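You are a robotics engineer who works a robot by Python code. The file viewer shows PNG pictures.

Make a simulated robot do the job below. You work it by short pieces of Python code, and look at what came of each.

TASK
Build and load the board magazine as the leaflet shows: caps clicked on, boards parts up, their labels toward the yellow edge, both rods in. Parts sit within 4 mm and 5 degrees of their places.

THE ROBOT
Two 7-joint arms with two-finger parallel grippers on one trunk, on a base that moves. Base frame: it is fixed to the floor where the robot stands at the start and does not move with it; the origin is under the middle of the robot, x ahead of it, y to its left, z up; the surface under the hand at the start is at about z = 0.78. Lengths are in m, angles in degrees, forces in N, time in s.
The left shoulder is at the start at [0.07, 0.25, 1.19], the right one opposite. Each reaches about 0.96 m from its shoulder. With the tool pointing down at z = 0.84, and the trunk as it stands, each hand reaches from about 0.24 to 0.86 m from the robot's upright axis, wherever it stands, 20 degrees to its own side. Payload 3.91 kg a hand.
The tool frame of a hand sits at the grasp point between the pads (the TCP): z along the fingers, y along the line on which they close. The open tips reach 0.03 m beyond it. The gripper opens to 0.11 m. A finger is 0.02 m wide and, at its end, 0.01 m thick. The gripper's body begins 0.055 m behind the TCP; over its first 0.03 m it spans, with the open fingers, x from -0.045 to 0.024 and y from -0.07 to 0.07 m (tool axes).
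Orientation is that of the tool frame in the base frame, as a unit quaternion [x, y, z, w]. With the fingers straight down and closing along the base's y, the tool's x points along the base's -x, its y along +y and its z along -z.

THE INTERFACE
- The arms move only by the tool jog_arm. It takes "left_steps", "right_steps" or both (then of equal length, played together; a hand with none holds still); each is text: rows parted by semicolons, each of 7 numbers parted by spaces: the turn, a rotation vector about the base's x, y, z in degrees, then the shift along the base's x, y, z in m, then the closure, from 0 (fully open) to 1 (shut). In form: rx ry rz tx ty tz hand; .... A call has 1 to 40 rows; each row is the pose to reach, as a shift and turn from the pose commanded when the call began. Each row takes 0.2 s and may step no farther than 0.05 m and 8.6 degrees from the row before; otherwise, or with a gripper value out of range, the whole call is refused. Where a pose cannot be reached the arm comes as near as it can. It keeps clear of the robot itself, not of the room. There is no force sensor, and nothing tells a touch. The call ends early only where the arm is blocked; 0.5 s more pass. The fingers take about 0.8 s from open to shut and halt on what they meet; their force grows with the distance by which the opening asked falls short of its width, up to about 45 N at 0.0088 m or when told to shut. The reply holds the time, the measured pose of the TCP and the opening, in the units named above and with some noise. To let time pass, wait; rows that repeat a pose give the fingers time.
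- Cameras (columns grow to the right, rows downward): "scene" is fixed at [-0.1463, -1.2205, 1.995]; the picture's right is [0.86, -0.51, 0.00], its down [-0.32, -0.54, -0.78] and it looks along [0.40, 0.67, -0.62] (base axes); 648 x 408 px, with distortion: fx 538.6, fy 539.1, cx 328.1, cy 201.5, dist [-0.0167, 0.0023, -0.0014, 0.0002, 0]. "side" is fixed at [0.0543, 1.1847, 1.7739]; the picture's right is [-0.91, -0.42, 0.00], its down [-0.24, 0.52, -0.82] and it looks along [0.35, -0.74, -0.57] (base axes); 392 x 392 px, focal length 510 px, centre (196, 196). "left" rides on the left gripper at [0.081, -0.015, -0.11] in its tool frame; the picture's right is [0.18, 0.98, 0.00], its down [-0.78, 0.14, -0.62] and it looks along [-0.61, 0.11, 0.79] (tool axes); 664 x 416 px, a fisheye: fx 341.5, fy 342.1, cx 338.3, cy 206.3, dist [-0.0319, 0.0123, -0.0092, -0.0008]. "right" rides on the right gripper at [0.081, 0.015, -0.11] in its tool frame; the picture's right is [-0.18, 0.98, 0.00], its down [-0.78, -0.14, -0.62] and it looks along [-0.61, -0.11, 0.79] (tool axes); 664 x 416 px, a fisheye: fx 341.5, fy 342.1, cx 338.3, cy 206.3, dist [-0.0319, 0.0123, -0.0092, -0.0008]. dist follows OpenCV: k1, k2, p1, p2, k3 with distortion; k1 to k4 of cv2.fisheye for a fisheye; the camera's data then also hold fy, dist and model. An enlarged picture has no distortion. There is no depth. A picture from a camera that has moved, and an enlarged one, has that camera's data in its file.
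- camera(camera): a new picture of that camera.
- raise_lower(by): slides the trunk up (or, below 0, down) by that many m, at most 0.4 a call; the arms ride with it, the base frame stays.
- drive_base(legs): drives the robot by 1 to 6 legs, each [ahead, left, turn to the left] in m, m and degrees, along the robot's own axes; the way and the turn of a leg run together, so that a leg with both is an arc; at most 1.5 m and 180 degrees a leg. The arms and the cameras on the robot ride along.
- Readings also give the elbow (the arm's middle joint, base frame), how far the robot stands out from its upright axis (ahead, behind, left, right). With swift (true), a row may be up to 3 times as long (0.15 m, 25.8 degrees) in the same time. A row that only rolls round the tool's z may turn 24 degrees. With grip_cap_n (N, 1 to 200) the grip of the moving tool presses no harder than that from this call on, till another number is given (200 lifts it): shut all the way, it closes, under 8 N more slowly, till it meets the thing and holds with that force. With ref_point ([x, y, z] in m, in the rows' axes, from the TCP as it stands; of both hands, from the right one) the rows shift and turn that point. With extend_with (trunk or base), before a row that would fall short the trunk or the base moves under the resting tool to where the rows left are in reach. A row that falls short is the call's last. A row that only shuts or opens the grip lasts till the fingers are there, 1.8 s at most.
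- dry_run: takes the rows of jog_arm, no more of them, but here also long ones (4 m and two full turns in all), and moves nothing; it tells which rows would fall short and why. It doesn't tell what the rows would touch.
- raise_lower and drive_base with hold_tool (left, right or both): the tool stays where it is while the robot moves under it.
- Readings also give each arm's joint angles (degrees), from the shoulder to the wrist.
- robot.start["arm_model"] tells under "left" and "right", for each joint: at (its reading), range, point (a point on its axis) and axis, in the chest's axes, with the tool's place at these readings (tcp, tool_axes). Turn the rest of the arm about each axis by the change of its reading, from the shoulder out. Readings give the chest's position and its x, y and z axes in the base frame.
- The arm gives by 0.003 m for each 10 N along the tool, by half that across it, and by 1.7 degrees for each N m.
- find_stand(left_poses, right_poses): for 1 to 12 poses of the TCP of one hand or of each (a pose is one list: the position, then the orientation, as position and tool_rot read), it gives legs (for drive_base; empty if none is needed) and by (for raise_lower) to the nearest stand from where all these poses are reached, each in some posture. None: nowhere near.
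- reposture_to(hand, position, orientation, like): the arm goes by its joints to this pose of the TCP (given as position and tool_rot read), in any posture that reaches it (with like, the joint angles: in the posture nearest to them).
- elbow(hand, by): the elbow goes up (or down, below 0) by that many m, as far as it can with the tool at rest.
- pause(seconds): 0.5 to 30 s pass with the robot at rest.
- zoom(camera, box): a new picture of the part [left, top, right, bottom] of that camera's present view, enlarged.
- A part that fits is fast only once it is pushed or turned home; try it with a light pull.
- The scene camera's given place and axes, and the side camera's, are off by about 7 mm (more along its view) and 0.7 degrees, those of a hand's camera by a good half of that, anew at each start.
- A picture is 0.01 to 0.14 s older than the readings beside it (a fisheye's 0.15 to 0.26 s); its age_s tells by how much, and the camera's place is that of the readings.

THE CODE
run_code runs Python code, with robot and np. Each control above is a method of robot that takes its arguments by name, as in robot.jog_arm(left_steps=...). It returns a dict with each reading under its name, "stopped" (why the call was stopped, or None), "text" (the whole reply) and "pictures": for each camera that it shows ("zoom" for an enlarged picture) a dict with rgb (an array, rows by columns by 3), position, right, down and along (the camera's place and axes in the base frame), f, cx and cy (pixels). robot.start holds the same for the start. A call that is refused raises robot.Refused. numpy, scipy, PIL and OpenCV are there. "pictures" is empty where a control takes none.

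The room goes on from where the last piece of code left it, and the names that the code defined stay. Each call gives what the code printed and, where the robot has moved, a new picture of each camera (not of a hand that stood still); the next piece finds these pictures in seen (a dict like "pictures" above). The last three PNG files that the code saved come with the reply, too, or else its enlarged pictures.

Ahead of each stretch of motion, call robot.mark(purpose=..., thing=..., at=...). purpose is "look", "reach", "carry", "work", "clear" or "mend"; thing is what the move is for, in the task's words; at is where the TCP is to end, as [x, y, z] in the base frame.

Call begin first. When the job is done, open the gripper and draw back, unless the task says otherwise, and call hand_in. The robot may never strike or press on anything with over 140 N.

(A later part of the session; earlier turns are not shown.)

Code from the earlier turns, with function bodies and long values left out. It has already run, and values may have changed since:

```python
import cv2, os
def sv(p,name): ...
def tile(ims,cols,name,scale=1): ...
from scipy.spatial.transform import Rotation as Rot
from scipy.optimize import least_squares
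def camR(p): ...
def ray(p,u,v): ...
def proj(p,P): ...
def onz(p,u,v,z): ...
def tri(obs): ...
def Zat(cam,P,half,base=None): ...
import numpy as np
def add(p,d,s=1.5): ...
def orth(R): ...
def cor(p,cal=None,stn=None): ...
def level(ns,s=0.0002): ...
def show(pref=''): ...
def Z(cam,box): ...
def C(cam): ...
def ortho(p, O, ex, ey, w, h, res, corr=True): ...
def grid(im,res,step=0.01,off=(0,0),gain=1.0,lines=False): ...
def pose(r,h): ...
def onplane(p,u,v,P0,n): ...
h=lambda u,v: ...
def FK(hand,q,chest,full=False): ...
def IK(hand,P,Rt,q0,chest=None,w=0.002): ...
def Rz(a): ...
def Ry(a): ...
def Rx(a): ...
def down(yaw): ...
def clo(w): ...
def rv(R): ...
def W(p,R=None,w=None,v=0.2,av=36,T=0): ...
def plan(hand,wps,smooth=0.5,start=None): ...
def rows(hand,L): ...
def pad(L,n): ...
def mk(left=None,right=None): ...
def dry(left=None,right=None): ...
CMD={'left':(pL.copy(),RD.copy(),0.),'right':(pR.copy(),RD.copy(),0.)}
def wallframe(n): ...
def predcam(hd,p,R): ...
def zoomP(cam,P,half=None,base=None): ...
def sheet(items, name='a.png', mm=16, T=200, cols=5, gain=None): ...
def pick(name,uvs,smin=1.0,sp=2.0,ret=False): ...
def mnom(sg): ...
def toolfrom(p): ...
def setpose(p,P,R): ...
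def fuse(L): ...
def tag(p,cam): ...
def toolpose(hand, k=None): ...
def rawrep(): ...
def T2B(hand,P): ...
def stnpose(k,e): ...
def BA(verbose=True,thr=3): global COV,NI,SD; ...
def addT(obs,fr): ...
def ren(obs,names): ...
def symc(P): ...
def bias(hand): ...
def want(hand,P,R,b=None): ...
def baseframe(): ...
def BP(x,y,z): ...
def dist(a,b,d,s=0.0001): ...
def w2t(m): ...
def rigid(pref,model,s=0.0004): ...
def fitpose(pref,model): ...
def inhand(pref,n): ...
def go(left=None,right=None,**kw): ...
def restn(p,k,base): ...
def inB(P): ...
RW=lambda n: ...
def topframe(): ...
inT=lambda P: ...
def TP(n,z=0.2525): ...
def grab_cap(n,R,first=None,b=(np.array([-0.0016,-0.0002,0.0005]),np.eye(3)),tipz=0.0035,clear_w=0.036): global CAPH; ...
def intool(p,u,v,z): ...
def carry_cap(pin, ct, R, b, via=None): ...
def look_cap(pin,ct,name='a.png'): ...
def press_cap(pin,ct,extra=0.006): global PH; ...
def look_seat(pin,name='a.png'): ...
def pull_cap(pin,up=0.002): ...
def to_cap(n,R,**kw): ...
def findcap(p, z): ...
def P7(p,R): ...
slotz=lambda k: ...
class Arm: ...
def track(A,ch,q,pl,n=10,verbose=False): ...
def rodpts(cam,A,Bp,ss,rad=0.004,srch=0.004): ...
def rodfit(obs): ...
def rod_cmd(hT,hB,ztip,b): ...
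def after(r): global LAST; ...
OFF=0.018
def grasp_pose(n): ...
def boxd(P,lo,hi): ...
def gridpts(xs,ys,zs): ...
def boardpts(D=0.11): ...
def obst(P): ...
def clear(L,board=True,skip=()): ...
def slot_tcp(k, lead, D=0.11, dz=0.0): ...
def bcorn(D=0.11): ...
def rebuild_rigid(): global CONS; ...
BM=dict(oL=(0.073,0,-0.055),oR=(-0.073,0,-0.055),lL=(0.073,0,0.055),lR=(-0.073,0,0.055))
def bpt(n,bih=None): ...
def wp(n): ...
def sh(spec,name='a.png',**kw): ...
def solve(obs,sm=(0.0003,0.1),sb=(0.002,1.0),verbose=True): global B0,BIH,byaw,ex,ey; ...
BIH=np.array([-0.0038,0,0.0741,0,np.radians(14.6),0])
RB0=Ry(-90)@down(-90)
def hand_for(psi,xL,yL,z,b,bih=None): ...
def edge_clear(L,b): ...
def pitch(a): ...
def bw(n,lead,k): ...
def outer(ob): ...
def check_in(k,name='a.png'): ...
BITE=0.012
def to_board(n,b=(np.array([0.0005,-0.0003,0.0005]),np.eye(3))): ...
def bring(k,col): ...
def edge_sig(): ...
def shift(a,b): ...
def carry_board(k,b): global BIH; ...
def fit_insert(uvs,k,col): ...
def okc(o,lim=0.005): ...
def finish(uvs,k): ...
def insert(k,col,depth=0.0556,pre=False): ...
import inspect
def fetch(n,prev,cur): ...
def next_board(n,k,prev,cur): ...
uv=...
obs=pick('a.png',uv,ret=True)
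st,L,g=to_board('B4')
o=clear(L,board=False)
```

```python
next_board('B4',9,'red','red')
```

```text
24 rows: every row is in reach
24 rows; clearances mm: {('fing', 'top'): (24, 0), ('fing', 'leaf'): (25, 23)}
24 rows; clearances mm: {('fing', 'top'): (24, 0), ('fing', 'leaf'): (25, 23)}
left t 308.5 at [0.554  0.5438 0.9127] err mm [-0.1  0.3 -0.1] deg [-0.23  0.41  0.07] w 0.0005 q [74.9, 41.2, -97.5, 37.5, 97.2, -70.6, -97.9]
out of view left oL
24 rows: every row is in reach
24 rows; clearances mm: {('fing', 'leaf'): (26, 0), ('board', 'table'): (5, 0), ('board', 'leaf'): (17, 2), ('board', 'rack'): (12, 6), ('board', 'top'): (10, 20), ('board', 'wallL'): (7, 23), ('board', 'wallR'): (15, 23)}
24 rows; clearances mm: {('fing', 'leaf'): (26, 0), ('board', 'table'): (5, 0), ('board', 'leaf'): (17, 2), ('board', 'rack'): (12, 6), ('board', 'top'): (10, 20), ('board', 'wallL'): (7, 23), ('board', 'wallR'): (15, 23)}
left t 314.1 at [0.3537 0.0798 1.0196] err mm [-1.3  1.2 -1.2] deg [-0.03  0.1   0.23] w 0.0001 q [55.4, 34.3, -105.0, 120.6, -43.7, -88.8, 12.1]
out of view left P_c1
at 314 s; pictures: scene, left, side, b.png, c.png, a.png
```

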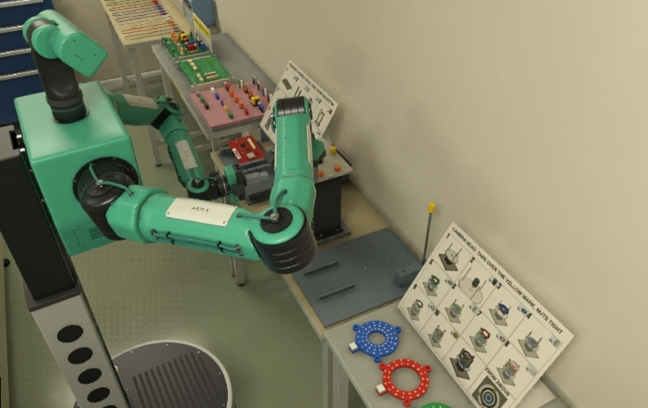

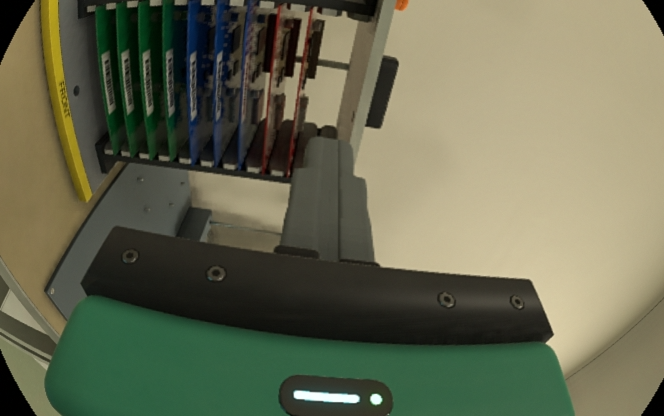

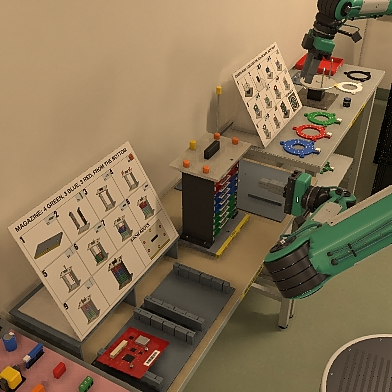

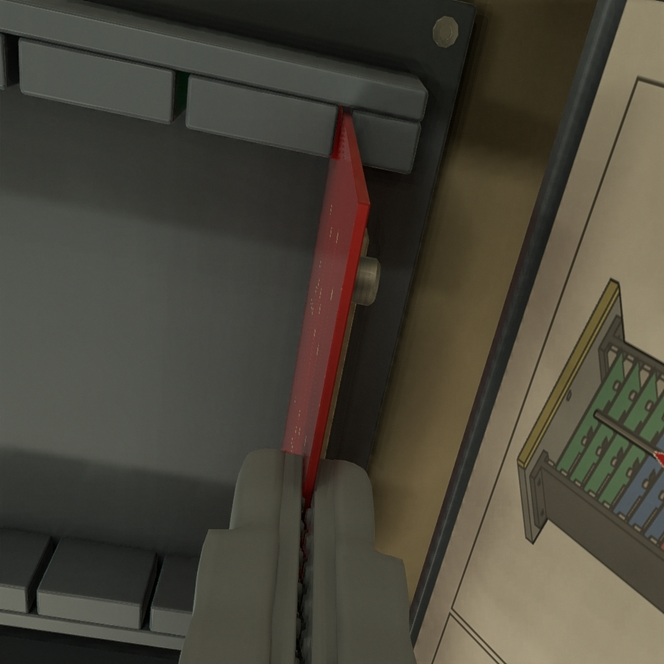

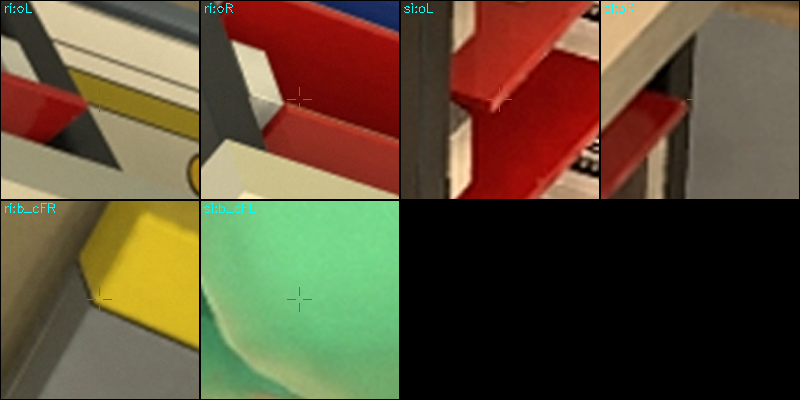

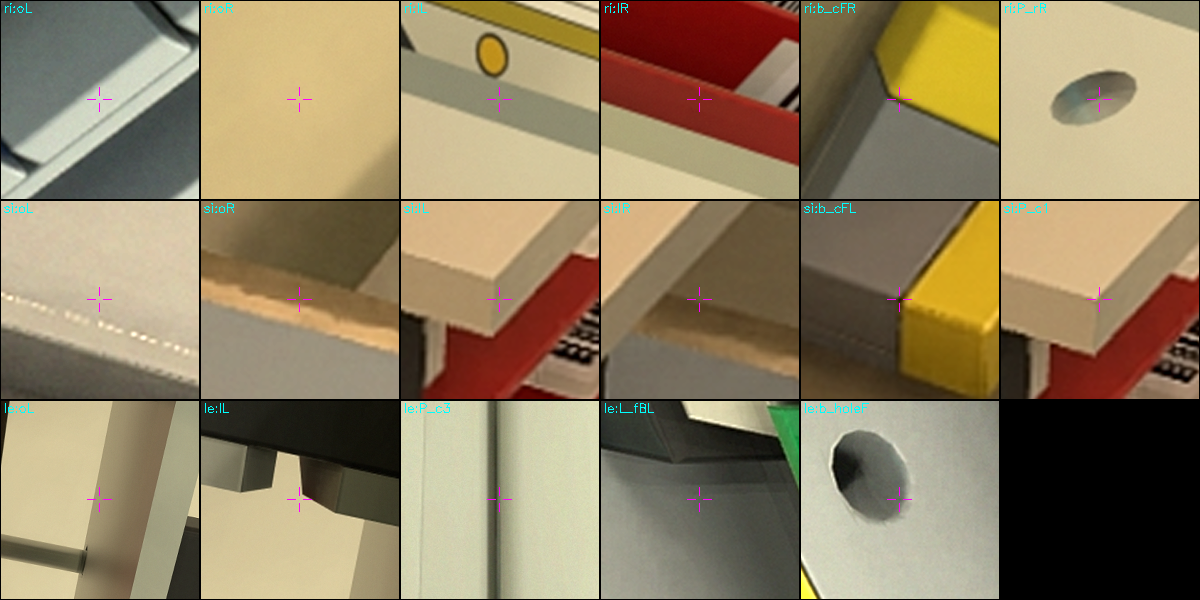

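```python
sv(Z('side',[80,305,190,392]),'a.png')
sv(Z('scene',[205,120,295,190]),'b.png')
sv(Z('right',[530,110,650,230]),'c.png')
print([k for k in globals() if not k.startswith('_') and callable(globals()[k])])
```

```text
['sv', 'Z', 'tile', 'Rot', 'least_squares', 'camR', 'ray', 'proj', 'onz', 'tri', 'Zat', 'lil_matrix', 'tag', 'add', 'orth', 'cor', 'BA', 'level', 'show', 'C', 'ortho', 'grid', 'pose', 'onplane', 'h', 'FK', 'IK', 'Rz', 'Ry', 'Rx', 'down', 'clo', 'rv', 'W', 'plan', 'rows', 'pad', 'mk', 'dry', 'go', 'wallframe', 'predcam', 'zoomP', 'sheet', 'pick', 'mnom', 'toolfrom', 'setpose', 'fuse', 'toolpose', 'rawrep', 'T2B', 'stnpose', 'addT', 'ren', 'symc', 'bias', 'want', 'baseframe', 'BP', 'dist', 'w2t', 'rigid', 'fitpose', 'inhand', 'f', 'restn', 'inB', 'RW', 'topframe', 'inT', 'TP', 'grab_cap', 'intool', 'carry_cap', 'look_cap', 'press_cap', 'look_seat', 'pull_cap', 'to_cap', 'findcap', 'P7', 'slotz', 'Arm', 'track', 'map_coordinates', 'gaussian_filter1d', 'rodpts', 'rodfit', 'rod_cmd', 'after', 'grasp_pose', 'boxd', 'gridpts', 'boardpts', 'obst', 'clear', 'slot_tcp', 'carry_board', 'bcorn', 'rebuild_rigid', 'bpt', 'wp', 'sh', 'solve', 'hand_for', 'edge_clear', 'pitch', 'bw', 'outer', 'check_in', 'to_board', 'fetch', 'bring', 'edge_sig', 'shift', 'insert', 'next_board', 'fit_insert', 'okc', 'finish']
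at 314 s; pictures: a.png, b.png, c.png
```

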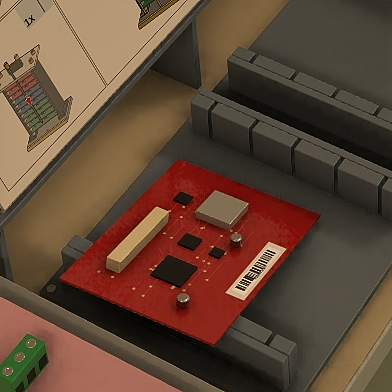

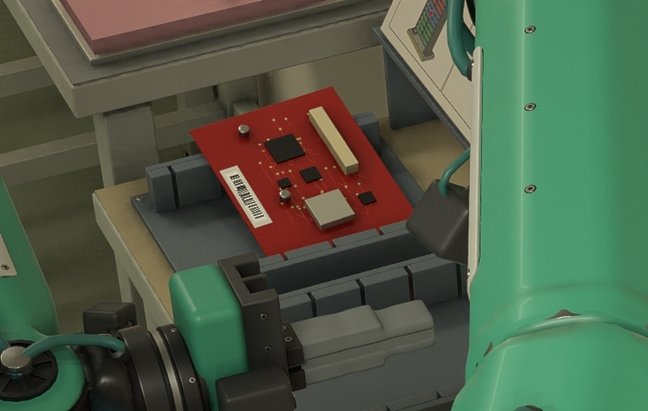

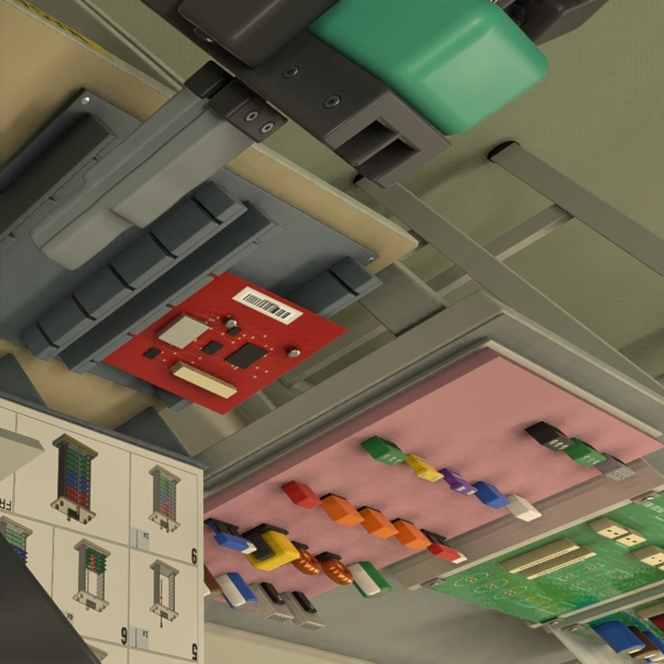

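```python
ps=Z('side',[80,305,190,392]); pc=Z('scene',[205,120,295,190]); pr=Z('right',[530,110,650,230])
# rough corners
o={'oL':[(ps,215,346),(pc,190,129),(pr,347,329)],'lL':[(ps,60,279),(pc,332,86),(pr,222,414)]}
for n,l in o.items(): print(n,tri([(cor(p),u,v) for p,u,v in l]))
oL=tri([(cor(p),u,v) for p,u,v in o['oL']])[0]; lL=tri([(cor(p),u,v) for p,u,v in o['lL']])[0]
print(np.linalg.norm(oL-lL))
def onsph(p,u,v,c,r):
    o_,d=ray(cor(p),u,v); b=(o_-c)@d; q=b*b-((o_-c)@(o_-c)-r*r); return [o_+d*(-b+s*np.sqrt(max(q,0))) for s in(-1,1)]
print(onsph(ps,321,213,oL,0.146), onsph(ps,180,159,lL,0.146))
print(BITE,OFF,RB0)
```

```text
oL (array([0.4459, 0.6283, 0.8255]), [1.2, 1.8, 1.4])
lL (array([0.5555, 0.6292, 0.8275]), [0.4, 1.0, 0.9])
0.10964447085272082
[array([0.3814, 0.605 , 0.9544]), array([0.4477, 0.487 , 0.7886])] [array([0.4764, 0.6001, 0.9468]), array([0.5569, 0.4883, 0.7894])]
0.012 0.018 [[-0.  0.  1.]
 [ 1.  0.  0.]
 [-0.  1. -0.]]
at 314 s; pictures: 1598_zoom.png, 1599_zoom.png, 1600_zoom.png
```

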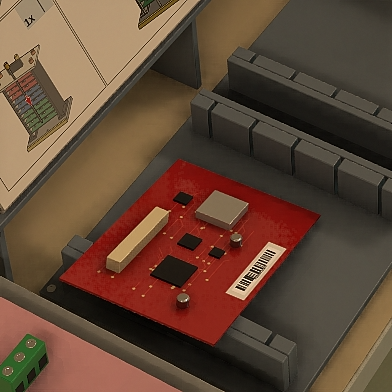

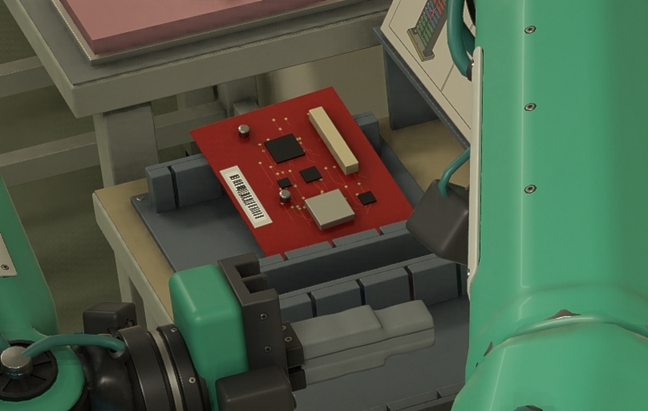

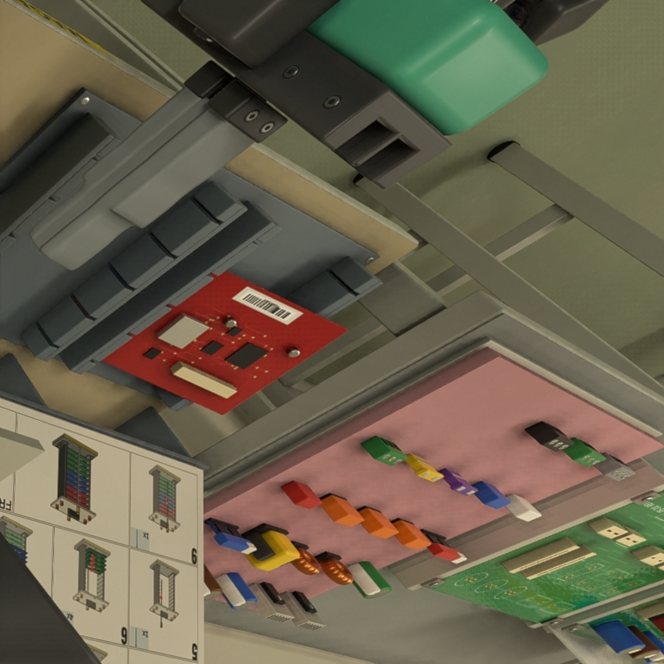

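```python
ps2=Z('side',[125,340,190,392]); pc2=Z('scene',[205,130,265,175]); pr2=Z('right',[570,125,630,185])
def big(p,n,s=2):
    im=cv2.resize(p['rgb'],None,fx=s,fy=s,interpolation=cv2.INTER_CUBIC); im=(255*(im/255.)**0.75).astype(np.uint8)
    from PIL import Image; Image.fromarray(im).save(n)
big(ps2,'a.png',2); big(pc2,'b.png',1.5); big(pr2,'c.png',1.5)
print(ps2['rgb'].shape,pc2['rgb'].shape,pr2['rgb'].shape)
```

```text
(392, 392, 3) (411, 648, 3) (664, 664, 3)
at 314 s; pictures: a.png, b.png, c.png
```

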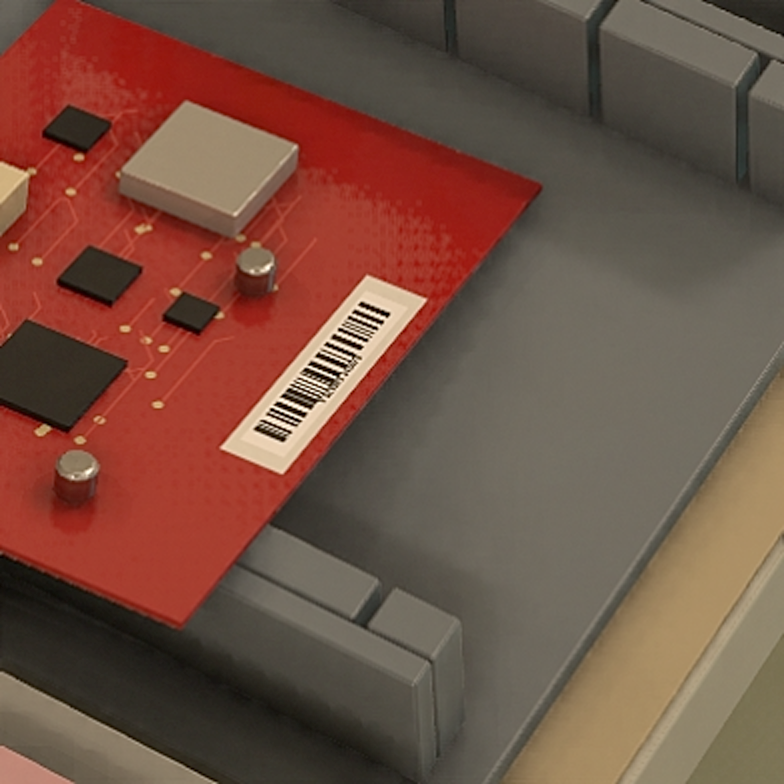

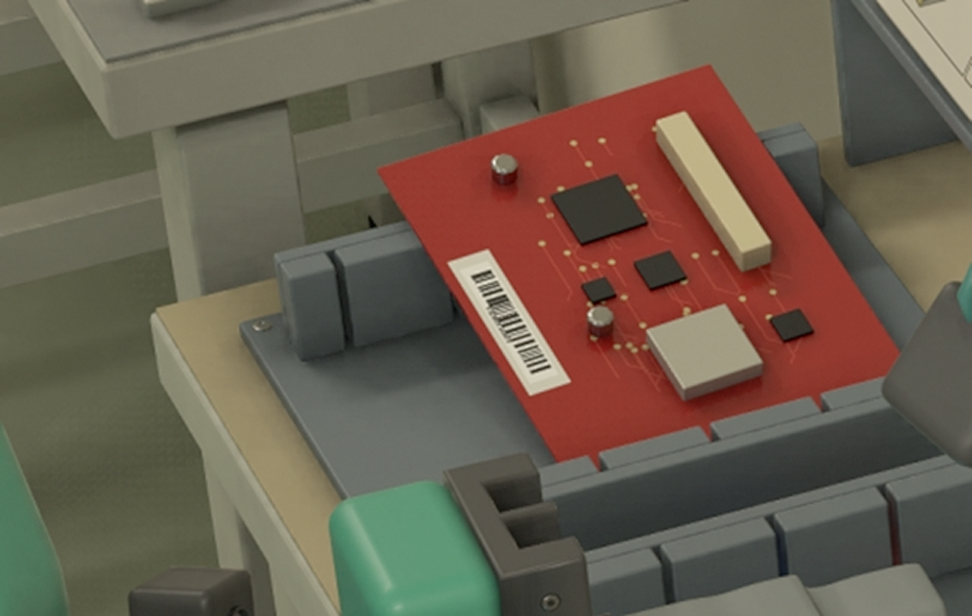

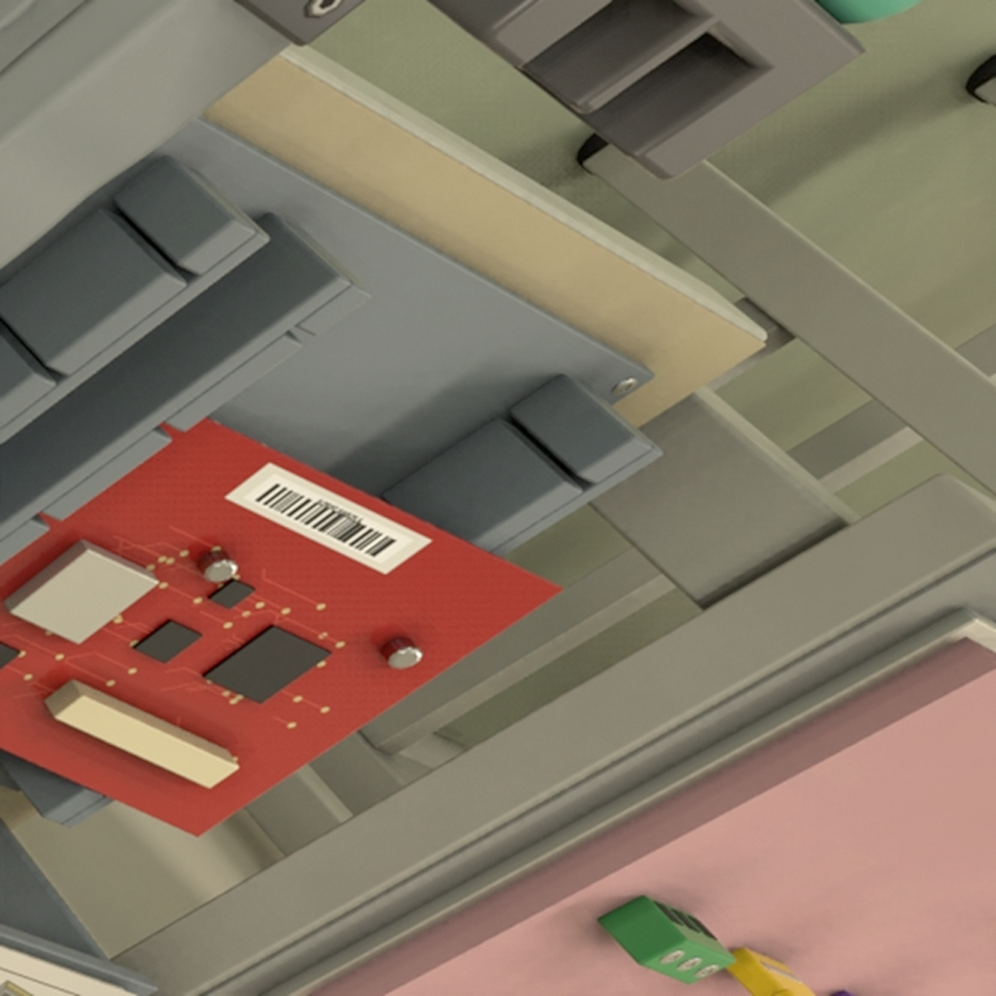

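```python
S=lambda u,v:(cor(ps2),(u+.5)/2-.5,(v+.5)/2-.5)
Cc=lambda u,v:(cor(pc2),(u+.5)/1.5-.5,(v+.5)/1.5-.5)
Rr=lambda u,v:(cor(pr2),(u+.5)/1.5-.5,(v+.5)/1.5-.5)
F={}
for n,l in dict(oL=[S(182,623),Cc(378,170),Rr(564,591)],lL=[Cc(710,65),Rr(200,836)],
  tabc=[Cc(155,310),Rr(767,343)],platec=[Cc(240,325),Rr(652,375)],
  rail_in_top=[S(463,616),Cc(281,270),Rr(646,452)],rail_in_bot=[Cc(302,361),Rr(565,376)],
  rail_out_top=[S(418,683),Cc(274,254),Rr(662,452)],
  nb_top=[Cc(107,67),Rr(996,545)],nb_bot=[Cc(112,138),Rr(945,474)],
  labL0=[S(283,473),Cc(447,262),Rr(432,541)],labR0=[S(427,299),Cc(530,395),Rr(269,463)],labL1=[S(219,447),Cc(489,250),Rr(387,574)],labR1=[S(367,275),Cc(571,380),Rr(224,497)],
  cap1=[S(255,263),Cc(600,315),Rr(220,570)],cap2=[S(77,465),Cc(504,163),Rr(404,657)]).items():
    X,e=tri(l); F[n]=X; print(n,X.round(4),e)
for z in (0.781,0.783):
    print([onz(*S(u,v),z).round(4) for u,v in[(784,538),(628,783)]],[onz(*Rr(u,v),z).round(4) for u,v in[(285,52),(767,343)]],[onz(*Cc(u,v),z).round(4) for u,v in[(155,310),(330,585)]])
o_,d=ray(*S(542,186)); 
print([ (o_+d*t).round(4) for t in np.roots([1,2*(o_-F['oL'])@d,(o_-F['oL'])@(o_-F['oL'])-0.146**2])])
print(LAST['left_joint_angles'] if 'left_joint_angles' in LAST else [k for k in LAST])
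```

```text
oL [0.4459 0.6279 0.826 ] [0.3, 0.4, 0.7]
lL [0.5579 0.636  0.8242] [0.1, 0.1]
tabc [0.382  0.6662 0.7754] [0.1, 0.1]
platec [0.3996 0.6393 0.7791] [0.2, 0.2]
rail_in_top [0.4045 0.6011 0.8191] [0.8, 1.4, 2.2]
rail_in_bot [0.4065 0.6044 0.784 ] [0.3, 0.3]
rail_out_top [0.4061 0.6145 0.8154] [0.3, 0.8, 0.8]
nb_top [0.3875 0.6931 0.847 ] [1.0, 1.0]
nb_bot [0.3817 0.6816 0.8288] [0.1, 0.1]
labL0 [0.4497 0.5858 0.8147] [0.1, 0.6, 0.7]
labR0 [0.4508 0.5295 0.799 ] [0.1, 0.6, 0.6]
labL1 [0.463  0.586  0.8149] [0.1, 0.3, 0.3]
labR1 [0.4639 0.5297 0.7993] [0.2, 0.8, 0.8]
cap1 [0.4802 0.5432 0.8093] [0.1, 0.8, 0.8]
cap2 [0.479  0.6084 0.8276] [0.1, 0.8, 0.9]
[array([0.371 , 0.5368, 0.781 ]), array([0.374 , 0.5958, 0.781 ])] [array([0.3637, 0.4163, 0.781 ]), array([0.3806, 0.6562, 0.781 ])] [array([0.3796, 0.6577, 0.781 ]), array([0.371 , 0.4938, 0.781 ])]
[array([0.3704, 0.5381, 0.783 ]), array([0.3733, 0.597 , 0.783 ])] [array([0.3633, 0.4138, 0.783 ]), array([0.3802, 0.6528, 0.783 ])] [array([0.3787, 0.6546, 0.783 ]), array([0.3701, 0.491 , 0.783 ])]
[array([0.4481, 0.4874, 0.7866]), array([0.3808, 0.6069, 0.955 ])]
['stopped', 'text', 'time_s', 'left_position', 'left_tool_rot', 'left_grip_width', 'left_joint angles', 'left_elbow', 'right_position', 'right_tool_rot', 'right_grip_width', 'right_joint angles', 'right_elbow', "left joints allow a turn about the tool's z of", 'trunk travel left (down, up)', 'robot x, y, heading', 'stands out', 'chest position', 'chest axes', 'pictures']
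at 314 s; pictures: none, as the robot has not moved
```

```python
from PIL import Image
Pl,Rl=toolpose('left')
def overlay(p,n,s=2,segs=()):
    q=cor(p); im=cv2.resize(p['rgb'],None,fx=s,fy=s,interpolation=cv2.INTER_CUBIC); im=np.ascontiguousarray((255*(im/255.)**0.7).astype(np.uint8))
    for a,b,c in segs:
        u=(proj(q,[a,b])+.5)*s-.5; cv2.line(im,tuple(np.round(u[0]).astype(int).tolist()),tuple(np.round(u[1]).astype(int).tolist()),c,1,cv2.LINE_AA)
    Image.fromarray(im).save(n)
def boxsegs(lo,hi,P,R,c):
    out=[]
    import itertools
    for i in range(3):
        o=[j for j in range(3) if j!=i]
        for a,b in itertools.product((0,1),(0,1)):
            p=np.zeros(3); p[o[0]]=(lo,hi)[a][o[0]]; p[o[1]]=(lo,hi)[b][o[1]]; p0=p.copy(); p1=p.copy(); p0[i]=lo[i]; p1[i]=hi[i]
            out.append((P+R@p0,P+R@p1,c))
    return out
segs=boxsegs((-0.045,-0.07,-0.085),(0.024,0.07,-0.055),Pl,Rl,(255,255,0))+boxsegs((-0.01,-0.01,-0.055),(0.01,0.01,0.03),Pl,Rl,(0,255,255))
h1=Z('side',[255,155,345,245]); h2=Z('scene',[200,150,290,215]); h3=Z('right',[480,55,640,215])
overlay(h1,'a.png',2,segs); overlay(h2,'b.png',1.5,segs); overlay(h3,'c.png',1.5,segs)
```

```text
at 314 s; pictures: a.png, b.png, c.png
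```

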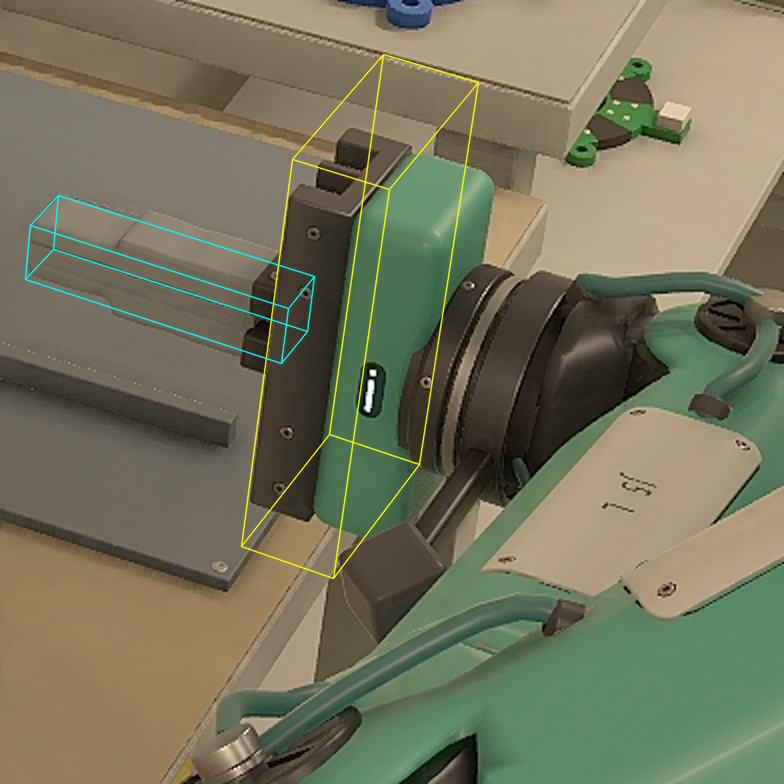

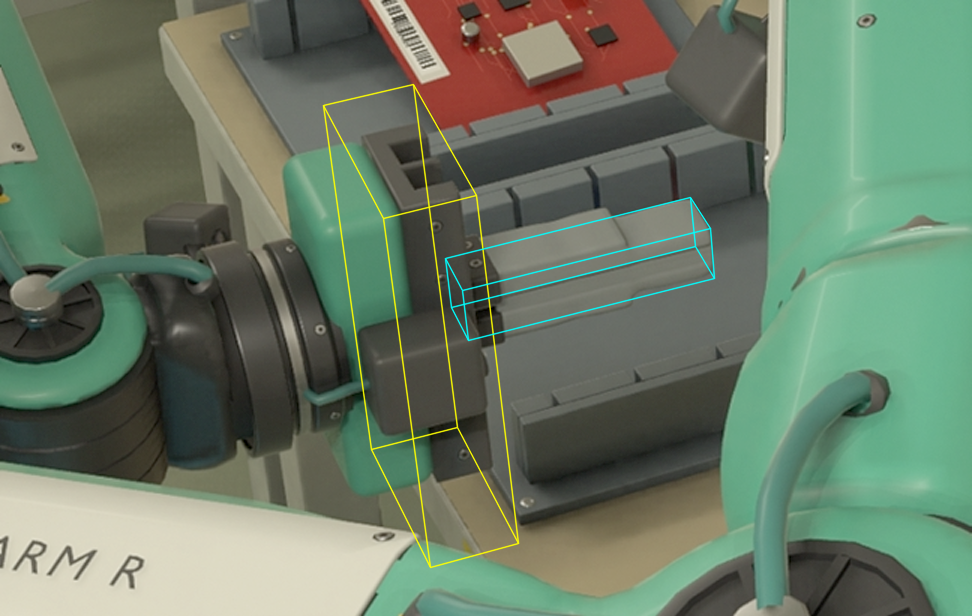

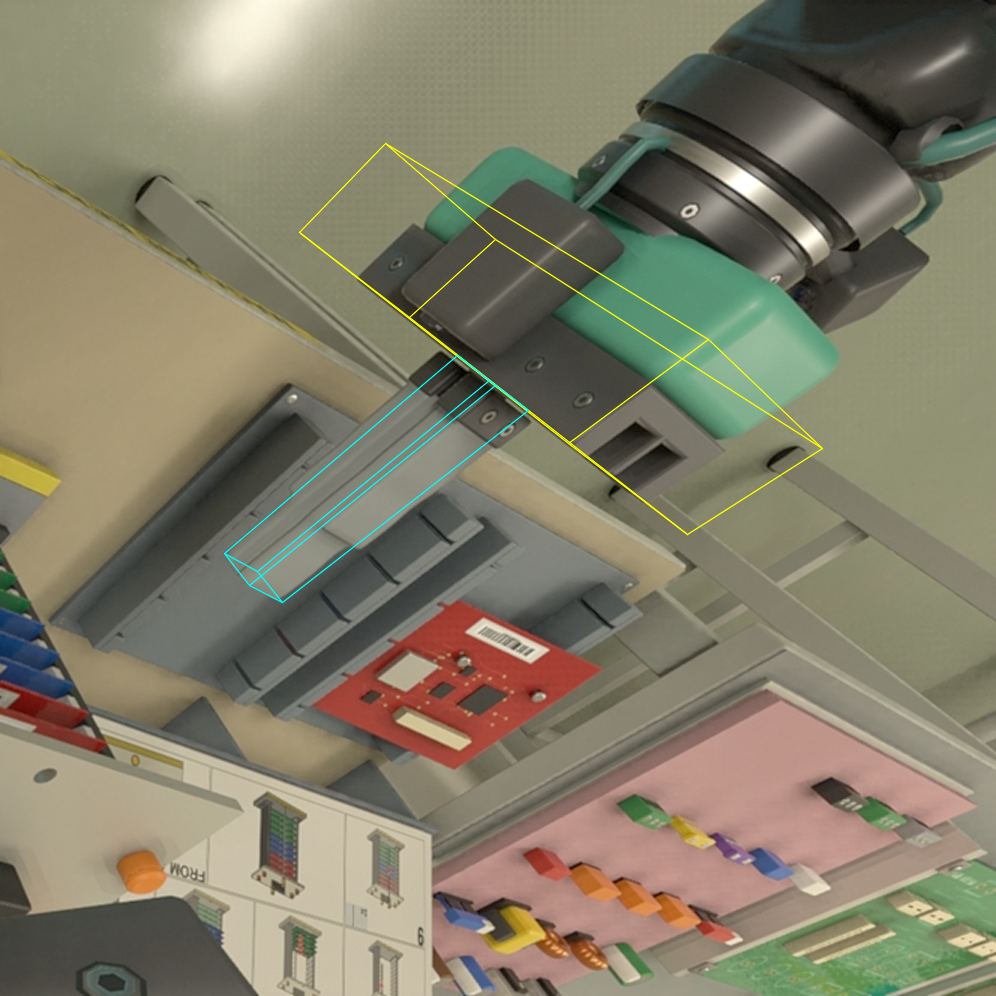

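```python
S1=lambda u,v:(cor(ps),u,v); R1=lambda u,v:(cor(pr),u,v)
ob=[('oL',S(182,623)),('oL',Cc(378,170)),('oL',Rr(564,591)),('lL',Cc(710,65)),('lL',Rr(200,836)),('lL',S1(60,279)),('oR',S(542,186)),('lR',S1(180,159)),('lR',R1(102,361))]
def fb(x):
    Rb=Rot.from_rotvec(x[3:]).as_matrix()@RB0; out=[]
    for n,(p,u,v) in ob:
        o_,d=ray(p,u,v); X=x[:3]+Rb@np.array(BM[n]); out+=list(np.cross(d,X-o_)*1000)
    return np.array(out)
s=least_squares(fb,[0.5,0.558,0.807,0.27,0,0]); FBc=s.x[:3]; FBR=Rot.from_rotvec(s.x[3:]).as_matrix()@RB0
print(np.linalg.norm(s.fun.reshape(-1,3),axis=1).round(1), FBc, np.degrees(s.x[3:]))
for n in BM: print(n,(FBc+FBR@np.array(BM[n])).round(4))
# neighbour's corner: scene ray cut with the plane of its edge in the side view
o1,d1=ray(*S1(0,298)); _,d2=ray(*S1(165,391)); nn=np.cross(d1,d2)
o_,d=ray(*Cc(107,67)); print('nb corner',o_+d*((o1-o_)@nn)/(d@nn))
o1,d1=ray(*S1(0,278)); _,d2=ray(*S1(200,391)); nn=np.cross(d1,d2); print('nb corner alt',o_+d*((o1-o_)@nn)/(d@nn))
def fallen_grasp(th=20,bite=0.014,off=0.020,w=0.016,m=0.004):
    ax=FBR[:,0]; R=Rot.from_rotvec(ax*np.radians(th)).as_matrix()@FBR
    E=FBc+FBR@np.array([off,-0.0016,-0.055])        # lower corner of the label edge
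    return E+R[:,1]*(w/2-m)+R[:,2]*(bite-0.03),R
Pg,Rg=fallen_grasp(); print(Pg,Rg.round(3))
def handpts(w):
    G=lambda xs,ys,zs:np.array(np.meshgrid(xs,ys,zs)).reshape(3,-1).T; L=np.linspace
    f=[]
    for sg in(1,-1):
        f+=[G([-.01,0,.01],sg*(w/2+np.array([0,.005,.010])),L(0.002,0.03,8)),G([-.01,0,.01],sg*(w/2+np.array([0,.015])),L(-0.045,0.003,10)),G([-.013,.013],sg*(w/2+np.array([0,.022])),[-.055,-.044])]
    body=[G(L(-.024,.024,5),L(-.063,.063,43),L(-.105,-.055,6)),G([-.046,-.024],L(-.02,.02,9),[-.09,-.055])]
    cam=G(L(.055,.105,3),L(-.04,.01,3),L(-.14,-.085,3))
    return dict(fing=np.vstack(f),body=np.vstack(body),cam=cam)
RK=Rz(-3.7)
def obst2(X):
    def bd(X,o,lo,hi):
        q=(X-o)@RK; return np.linalg.norm(np.maximum(np.maximum(np.array(lo)-q,q-np.array(hi)),0),axis=1).min()*1000
    return dict(table=bd(X,np.array([0.3705,0.575,0.783]),(0,-1,-0.06),(0.5,0.085,0)),
      floor=bd(X,np.array([0.3975,0.636,0.7855]),(0,-0.4,-0.004),(0.2,0,0)),
      railL=bd(X,np.array([0.4045,0.6011,0.819]),(0,0,-0.034),(0.17,0.015,0)),
      rails=bd(X,np.array([0.4045,0.6011,0.819]),(0,-0.35,-0.034),(0.17,-0.13,0)),
      nb=bd(X,np.array([0.365,0.665,0.865]),(0,0,-0.8),(0.5,0.5,0)))
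def clr2(P,R,w,verbose=True):
    o={(k,n):round(v,1) for k,p in handpts(w).items() for n,v in obst2(P+p@R.T).items() if v<25}
    if verbose: print(o)
    return o
for th in(15,20,24):
    clr2(*fallen_grasp(th),0.016)
```

```text
[2.1 0.9 1.5 0.6 1.  1.1 1.1 2.1 3.8] [0.5012 0.5594 0.8093] [14.0154 -1.5     0.3427]
oL [0.4455 0.6301 0.8255]
oR [0.4469 0.4885 0.7901]
lL [0.5555 0.6304 0.8284]
lR [0.5568 0.4888 0.793 ]
nb corner [0.3851 0.6866 0.85  ]
nb corner alt [0.383  0.6791 0.8545]
[0.4322 0.5768 0.8197] [[-0.009  0.318  0.948]
 [ 0.97  -0.227  0.085]
 [ 0.242  0.921 -0.307]]
{('fing', 'table'): np.float64(9.3), ('fing', 'floor'): np.float64(6.8), ('fing', 'railL'): np.float64(4.8), ('body', 'table'): np.float64(1.9), ('body', 'floor'): np.float64(23.0), ('cam', 'nb'): np.float64(16.9)}
{('fing', 'table'): np.float64(8.5), ('fing', 'floor'): np.float64(6.0), ('fing', 'railL'): np.float64(4.7), ('body', 'table'): np.float64(5.6), ('cam', 'nb'): np.float64(19.1)}
{('fing', 'table'): np.float64(7.9), ('fing', 'floor'): np.float64(5.4), ('fing', 'railL'): np.float64(4.7), ('body', 'table'): np.float64(8.8), ('cam', 'nb'): np.float64(17.9)}
at 314 s; pictures: none, as the robot has not moved
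```

```python
FP={n:FBc+FBR@np.array(BM[n]) for n in BM}
sheet([('side',n,FP[n]) for n in('oL','oR','lL','lR')]+[('scene',n,FP[n]) for n in('oL','lL')]+[('right',n,FP[n]) for n in('oL','oR','lL','lR')],'a.png',mm=24,cols=5)
```

```text
at 314 s; pictures: a.png
```

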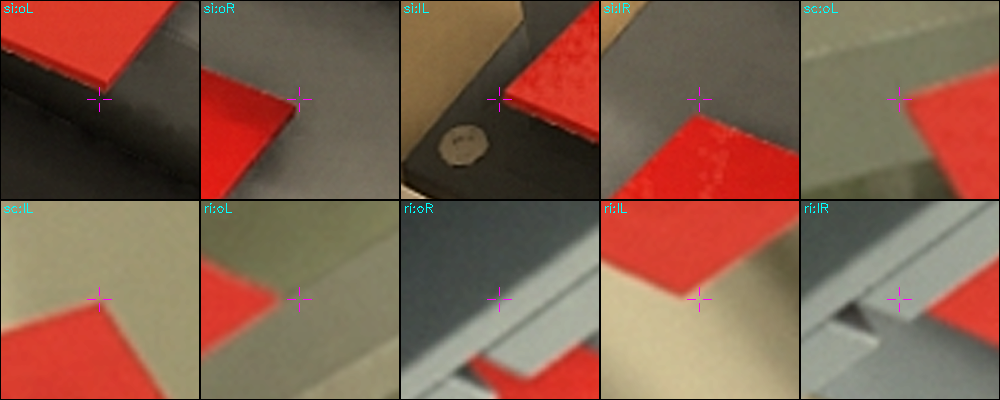

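```python
oo=pick('a.png',[(106,82),(297,106),(505,92),(696,114),(901,100),(102,300),(281,299),(683,298)],ret=True)
ob=[(o[0],(cor(o[1]),o[2],o[3])) for o in oo]
s=least_squares(fb,[0.5,0.558,0.807,0.27,0,0]); FBc=s.x[:3]; FBR=Rot.from_rotvec(s.x[3:]).as_matrix()@RB0
print(np.linalg.norm(s.fun.reshape(-1,3),axis=1).round(1), FBc, np.degrees(s.x[3:]))
for n in BM: print(n,(FBc+FBR@np.array(BM[n])).round(4))
Pg,Rg=fallen_grasp(21,off=0.019); clr2(Pg,Rg,0.016); print(Pg,Rg.round(3))
bl=bias('left'); print(bl[0])
Ppre=Pg-Rg[:,2]*0.026
p0,R0,_=CMD['left']; rr=Rot.from_matrix(Rg@R0.T).as_rotvec(); Rf=lambda s:Rot.from_rotvec(rr*s).as_matrix()@R0
Lm=plan('left',[W(np.array([0.345,0.30,0.96]),Rf(0.45),0.016,v=0.22,av=30),W(Pg-Rg[:,2]*0.07+[0,-0.015,0.035],Rg,v=0.2,av=30),W(Ppre-Rg[:,2]*0.02,v=0.1),W(Ppre,v=0.06)])
print(dry(left=Lm+[(Pg,Rg,clo(0.016))])['text'])
for p,R,g in Lm: print(p.round(3),end=' '); clr2(p,R,0.016)
clear(Lm,board=False)
```

```text
[0.2 0.  0.2 0.  0.8 0.6 0.8 0.7] [0.5018 0.5582 0.8078] [15.406  -1.1705  0.692 ]
oL [0.4457 0.6281 0.8259]
oR [0.4479 0.4874 0.7872]
lL [0.5557 0.6291 0.8283]
lR [0.5579 0.4884 0.7896]
{('fing', 'table'): np.float64(7.1), ('fing', 'floor'): np.float64(4.6), ('fing', 'railL'): np.float64(6.8), ('body', 'table'): np.float64(5.3), ('cam', 'nb'): np.float64(18.9)}
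[0.4329 0.5738 0.8189] [[-0.015  0.341  0.94 ]
 [ 0.964 -0.245  0.104]
 [ 0.266  0.908 -0.325]]
[-0.0007  0.001  -0.0013]
20 rows: every row is in reach
every row is in reach
[0.355 0.088 1.018] {}
[0.354 0.113 1.011] {}
[0.352 0.152 1.001] {}
[0.35  0.193 0.989] {}
[0.348 0.234 0.978] {}
[0.347 0.275 0.967] {}
[0.347 0.314 0.955] {}
[0.35  0.352 0.943] {}
[0.353 0.389 0.931] {}
[0.356 0.425 0.918] {}
[0.359 0.462 0.906] {}
[0.363 0.499 0.894] {}
[0.367 0.532 0.881] {}
[0.373 0.553 0.867] {}
[0.381 0.562 0.851] {('fing', 'railL'): np.float64(23.6)}
[0.39  0.567 0.838] {('fing', 'floor'): np.float64(24.1), ('fing', 'railL'): np.float64(16.3)}
[0.399 0.57  0.831] {('fing', 'table'): np.float64(19.0), ('fing', 'floor'): np.float64(16.5), ('fing', 'railL'): np.float64(12.8)}
[0.406 0.571 0.828] {('fing', 'table'): np.float64(16.4), ('fing', 'floor'): np.float64(13.9), ('fing', 'railL'): np.float64(11.5)}
[0.408 0.571 0.827] {('fing', 'table'): np.float64(15.6), ('fing', 'floor'): np.float64(13.1), ('fing', 'railL'): np.float64(11.1)}
19 rows; clearances mm: {('fing', 'rack'): (0, 15), ('fing', 'comb'): (0, 15), ('fing', 'table'): (16, 18)}
at 314 s; pictures: scene, side
```

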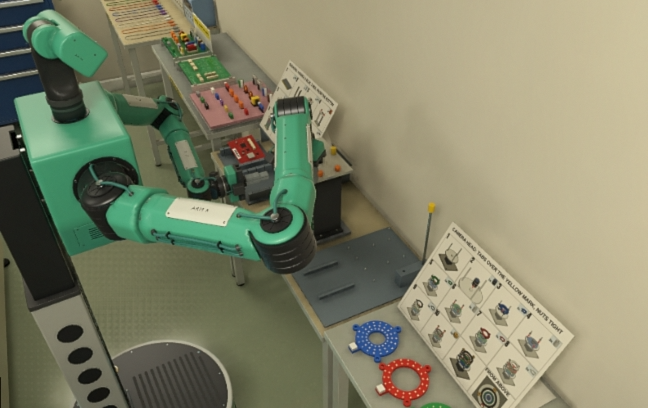

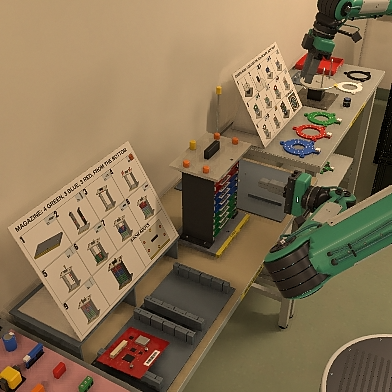

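```python
Pg,Rg=fallen_grasp(21,off=0.020); Ppre=Pg-Rg[:,2]*0.026
Lm=plan('left',[W(np.array([0.345,0.30,0.96]),Rf(0.45),0.016,v=0.22,av=30),W(Pg-Rg[:,2]*0.07+[0,-0.015,0.035],Rg,v=0.2,av=30),W(Ppre-Rg[:,2]*0.02,v=0.1),W(Ppre,v=0.06)])
q=np.array(LAST['left_joint angles']); ch=np.array(LAST['chest position'])
for p,R,g in Lm: q,e=IK('left',p,R,q,ch)
print(q.round(0),e,FK('left',q,ch,True)[2].round(3))
pts=FK('left',q,ch,True)[2]
if pts[:,0].max()<0.3:
    robot.mark(purpose='mend',thing='fallen red board',at=Pg.tolist())
    r=go(left=Lm,grip_cap_n=25); C('left')
    sv(Z('left',[230,0,450,220]),'b.png'); sv(Z('side',[100,310,182,392]),'c.png')
    sheet([('left',n,FBc+FBR@np.array(BM[n])) for n in BM]+[('left',n,F[n]) for n in('labL0','labL1','cap2')],'a.png',mm=24,cols=4)
```

```text
[  55.   67. -114.   80.  -59.  -44.   52.] 1.1493570151365879e-06 [[-0.098  0.173  1.311]
 [-0.099  0.249  1.311]
 [-0.059  0.359  1.283]
 [ 0.041  0.608  1.203]
 [ 0.105  0.604  1.102]
 [ 0.23   0.552  0.889]
 [ 0.282  0.558  0.872]]
left t 318.8 at [0.4081 0.5728 0.8272] err mm [-0.3  0.7 -0.4] deg [-0.09  0.17 -0.  ] w 0.0158 q [55.4, 67.1, -114.8, 81.4, -58.4, -44.2, 51.4]
at 319 s; pictures: scene, left, side, b.png, c.png, a.png
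```

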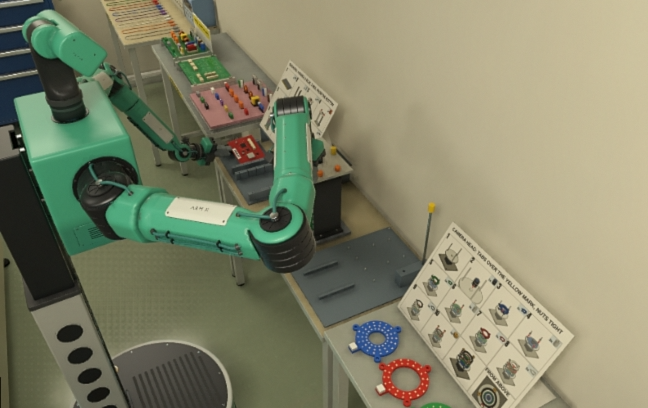

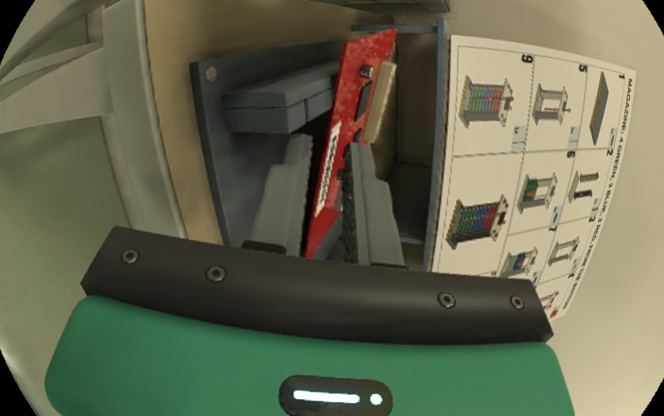

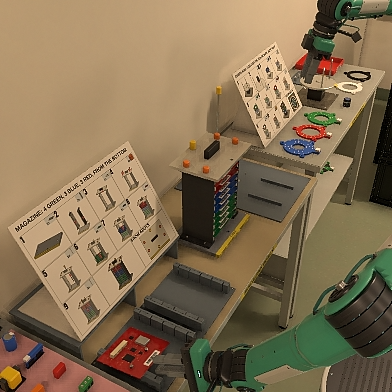

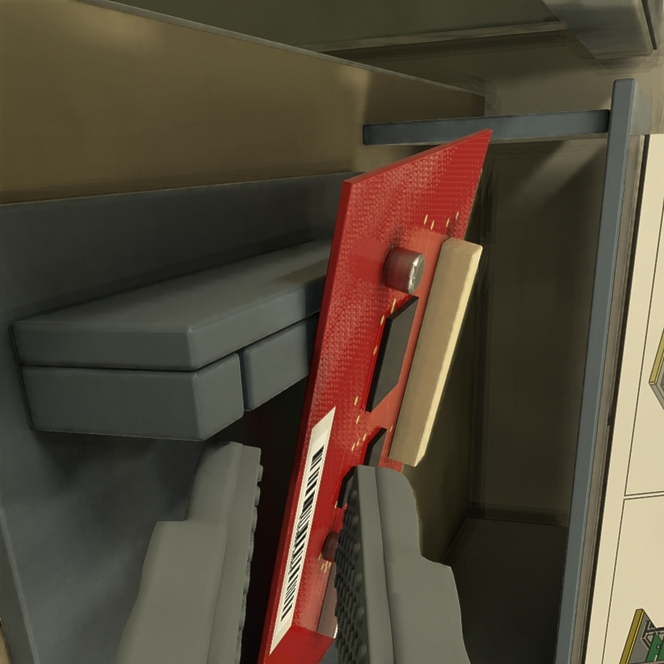

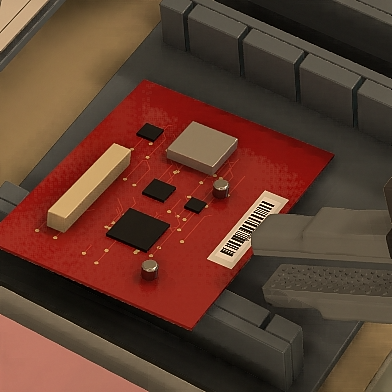

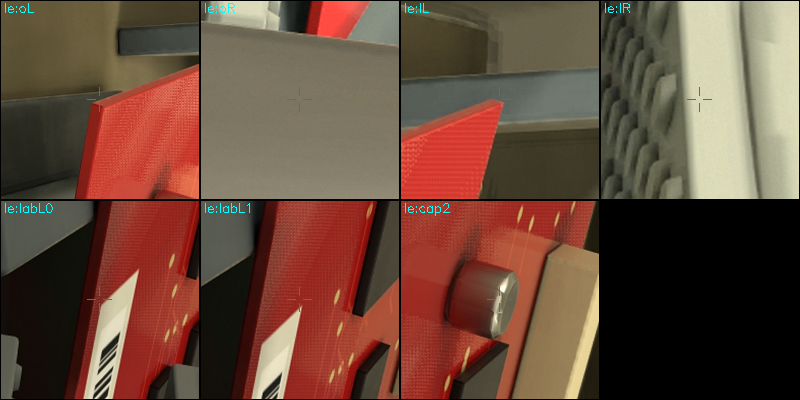

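```python
bl=bias('left'); print(bl[0])
Pc=Pg-bl[0]*0.5
L1=plan('left',[W(Pc,Rg,v=0.04)])
robot.mark(purpose='mend',thing='fallen red board',at=Pg.tolist())
r=go(left=L1+[(Pc,Rg,1.0)],grip_cap_n=30); C('left')
sv(Z('left',[230,0,450,220]),'b.png'); sv(Z('side',[100,310,182,392]),'c.png')
```

```text
[-0.0007  0.0004 -0.0009]
left t 321.7 at [0.4341 0.5735 0.8222] err mm [ 0.9 -1.1  2.6] deg [ 0.2  -1.02 -0.27] w 0.0049 q [54.8, 63.8, -113.4, 76.1, -59.9, -43.3, 53.9]
at 322 s; pictures: scene, left, side, b.png, c.png
```

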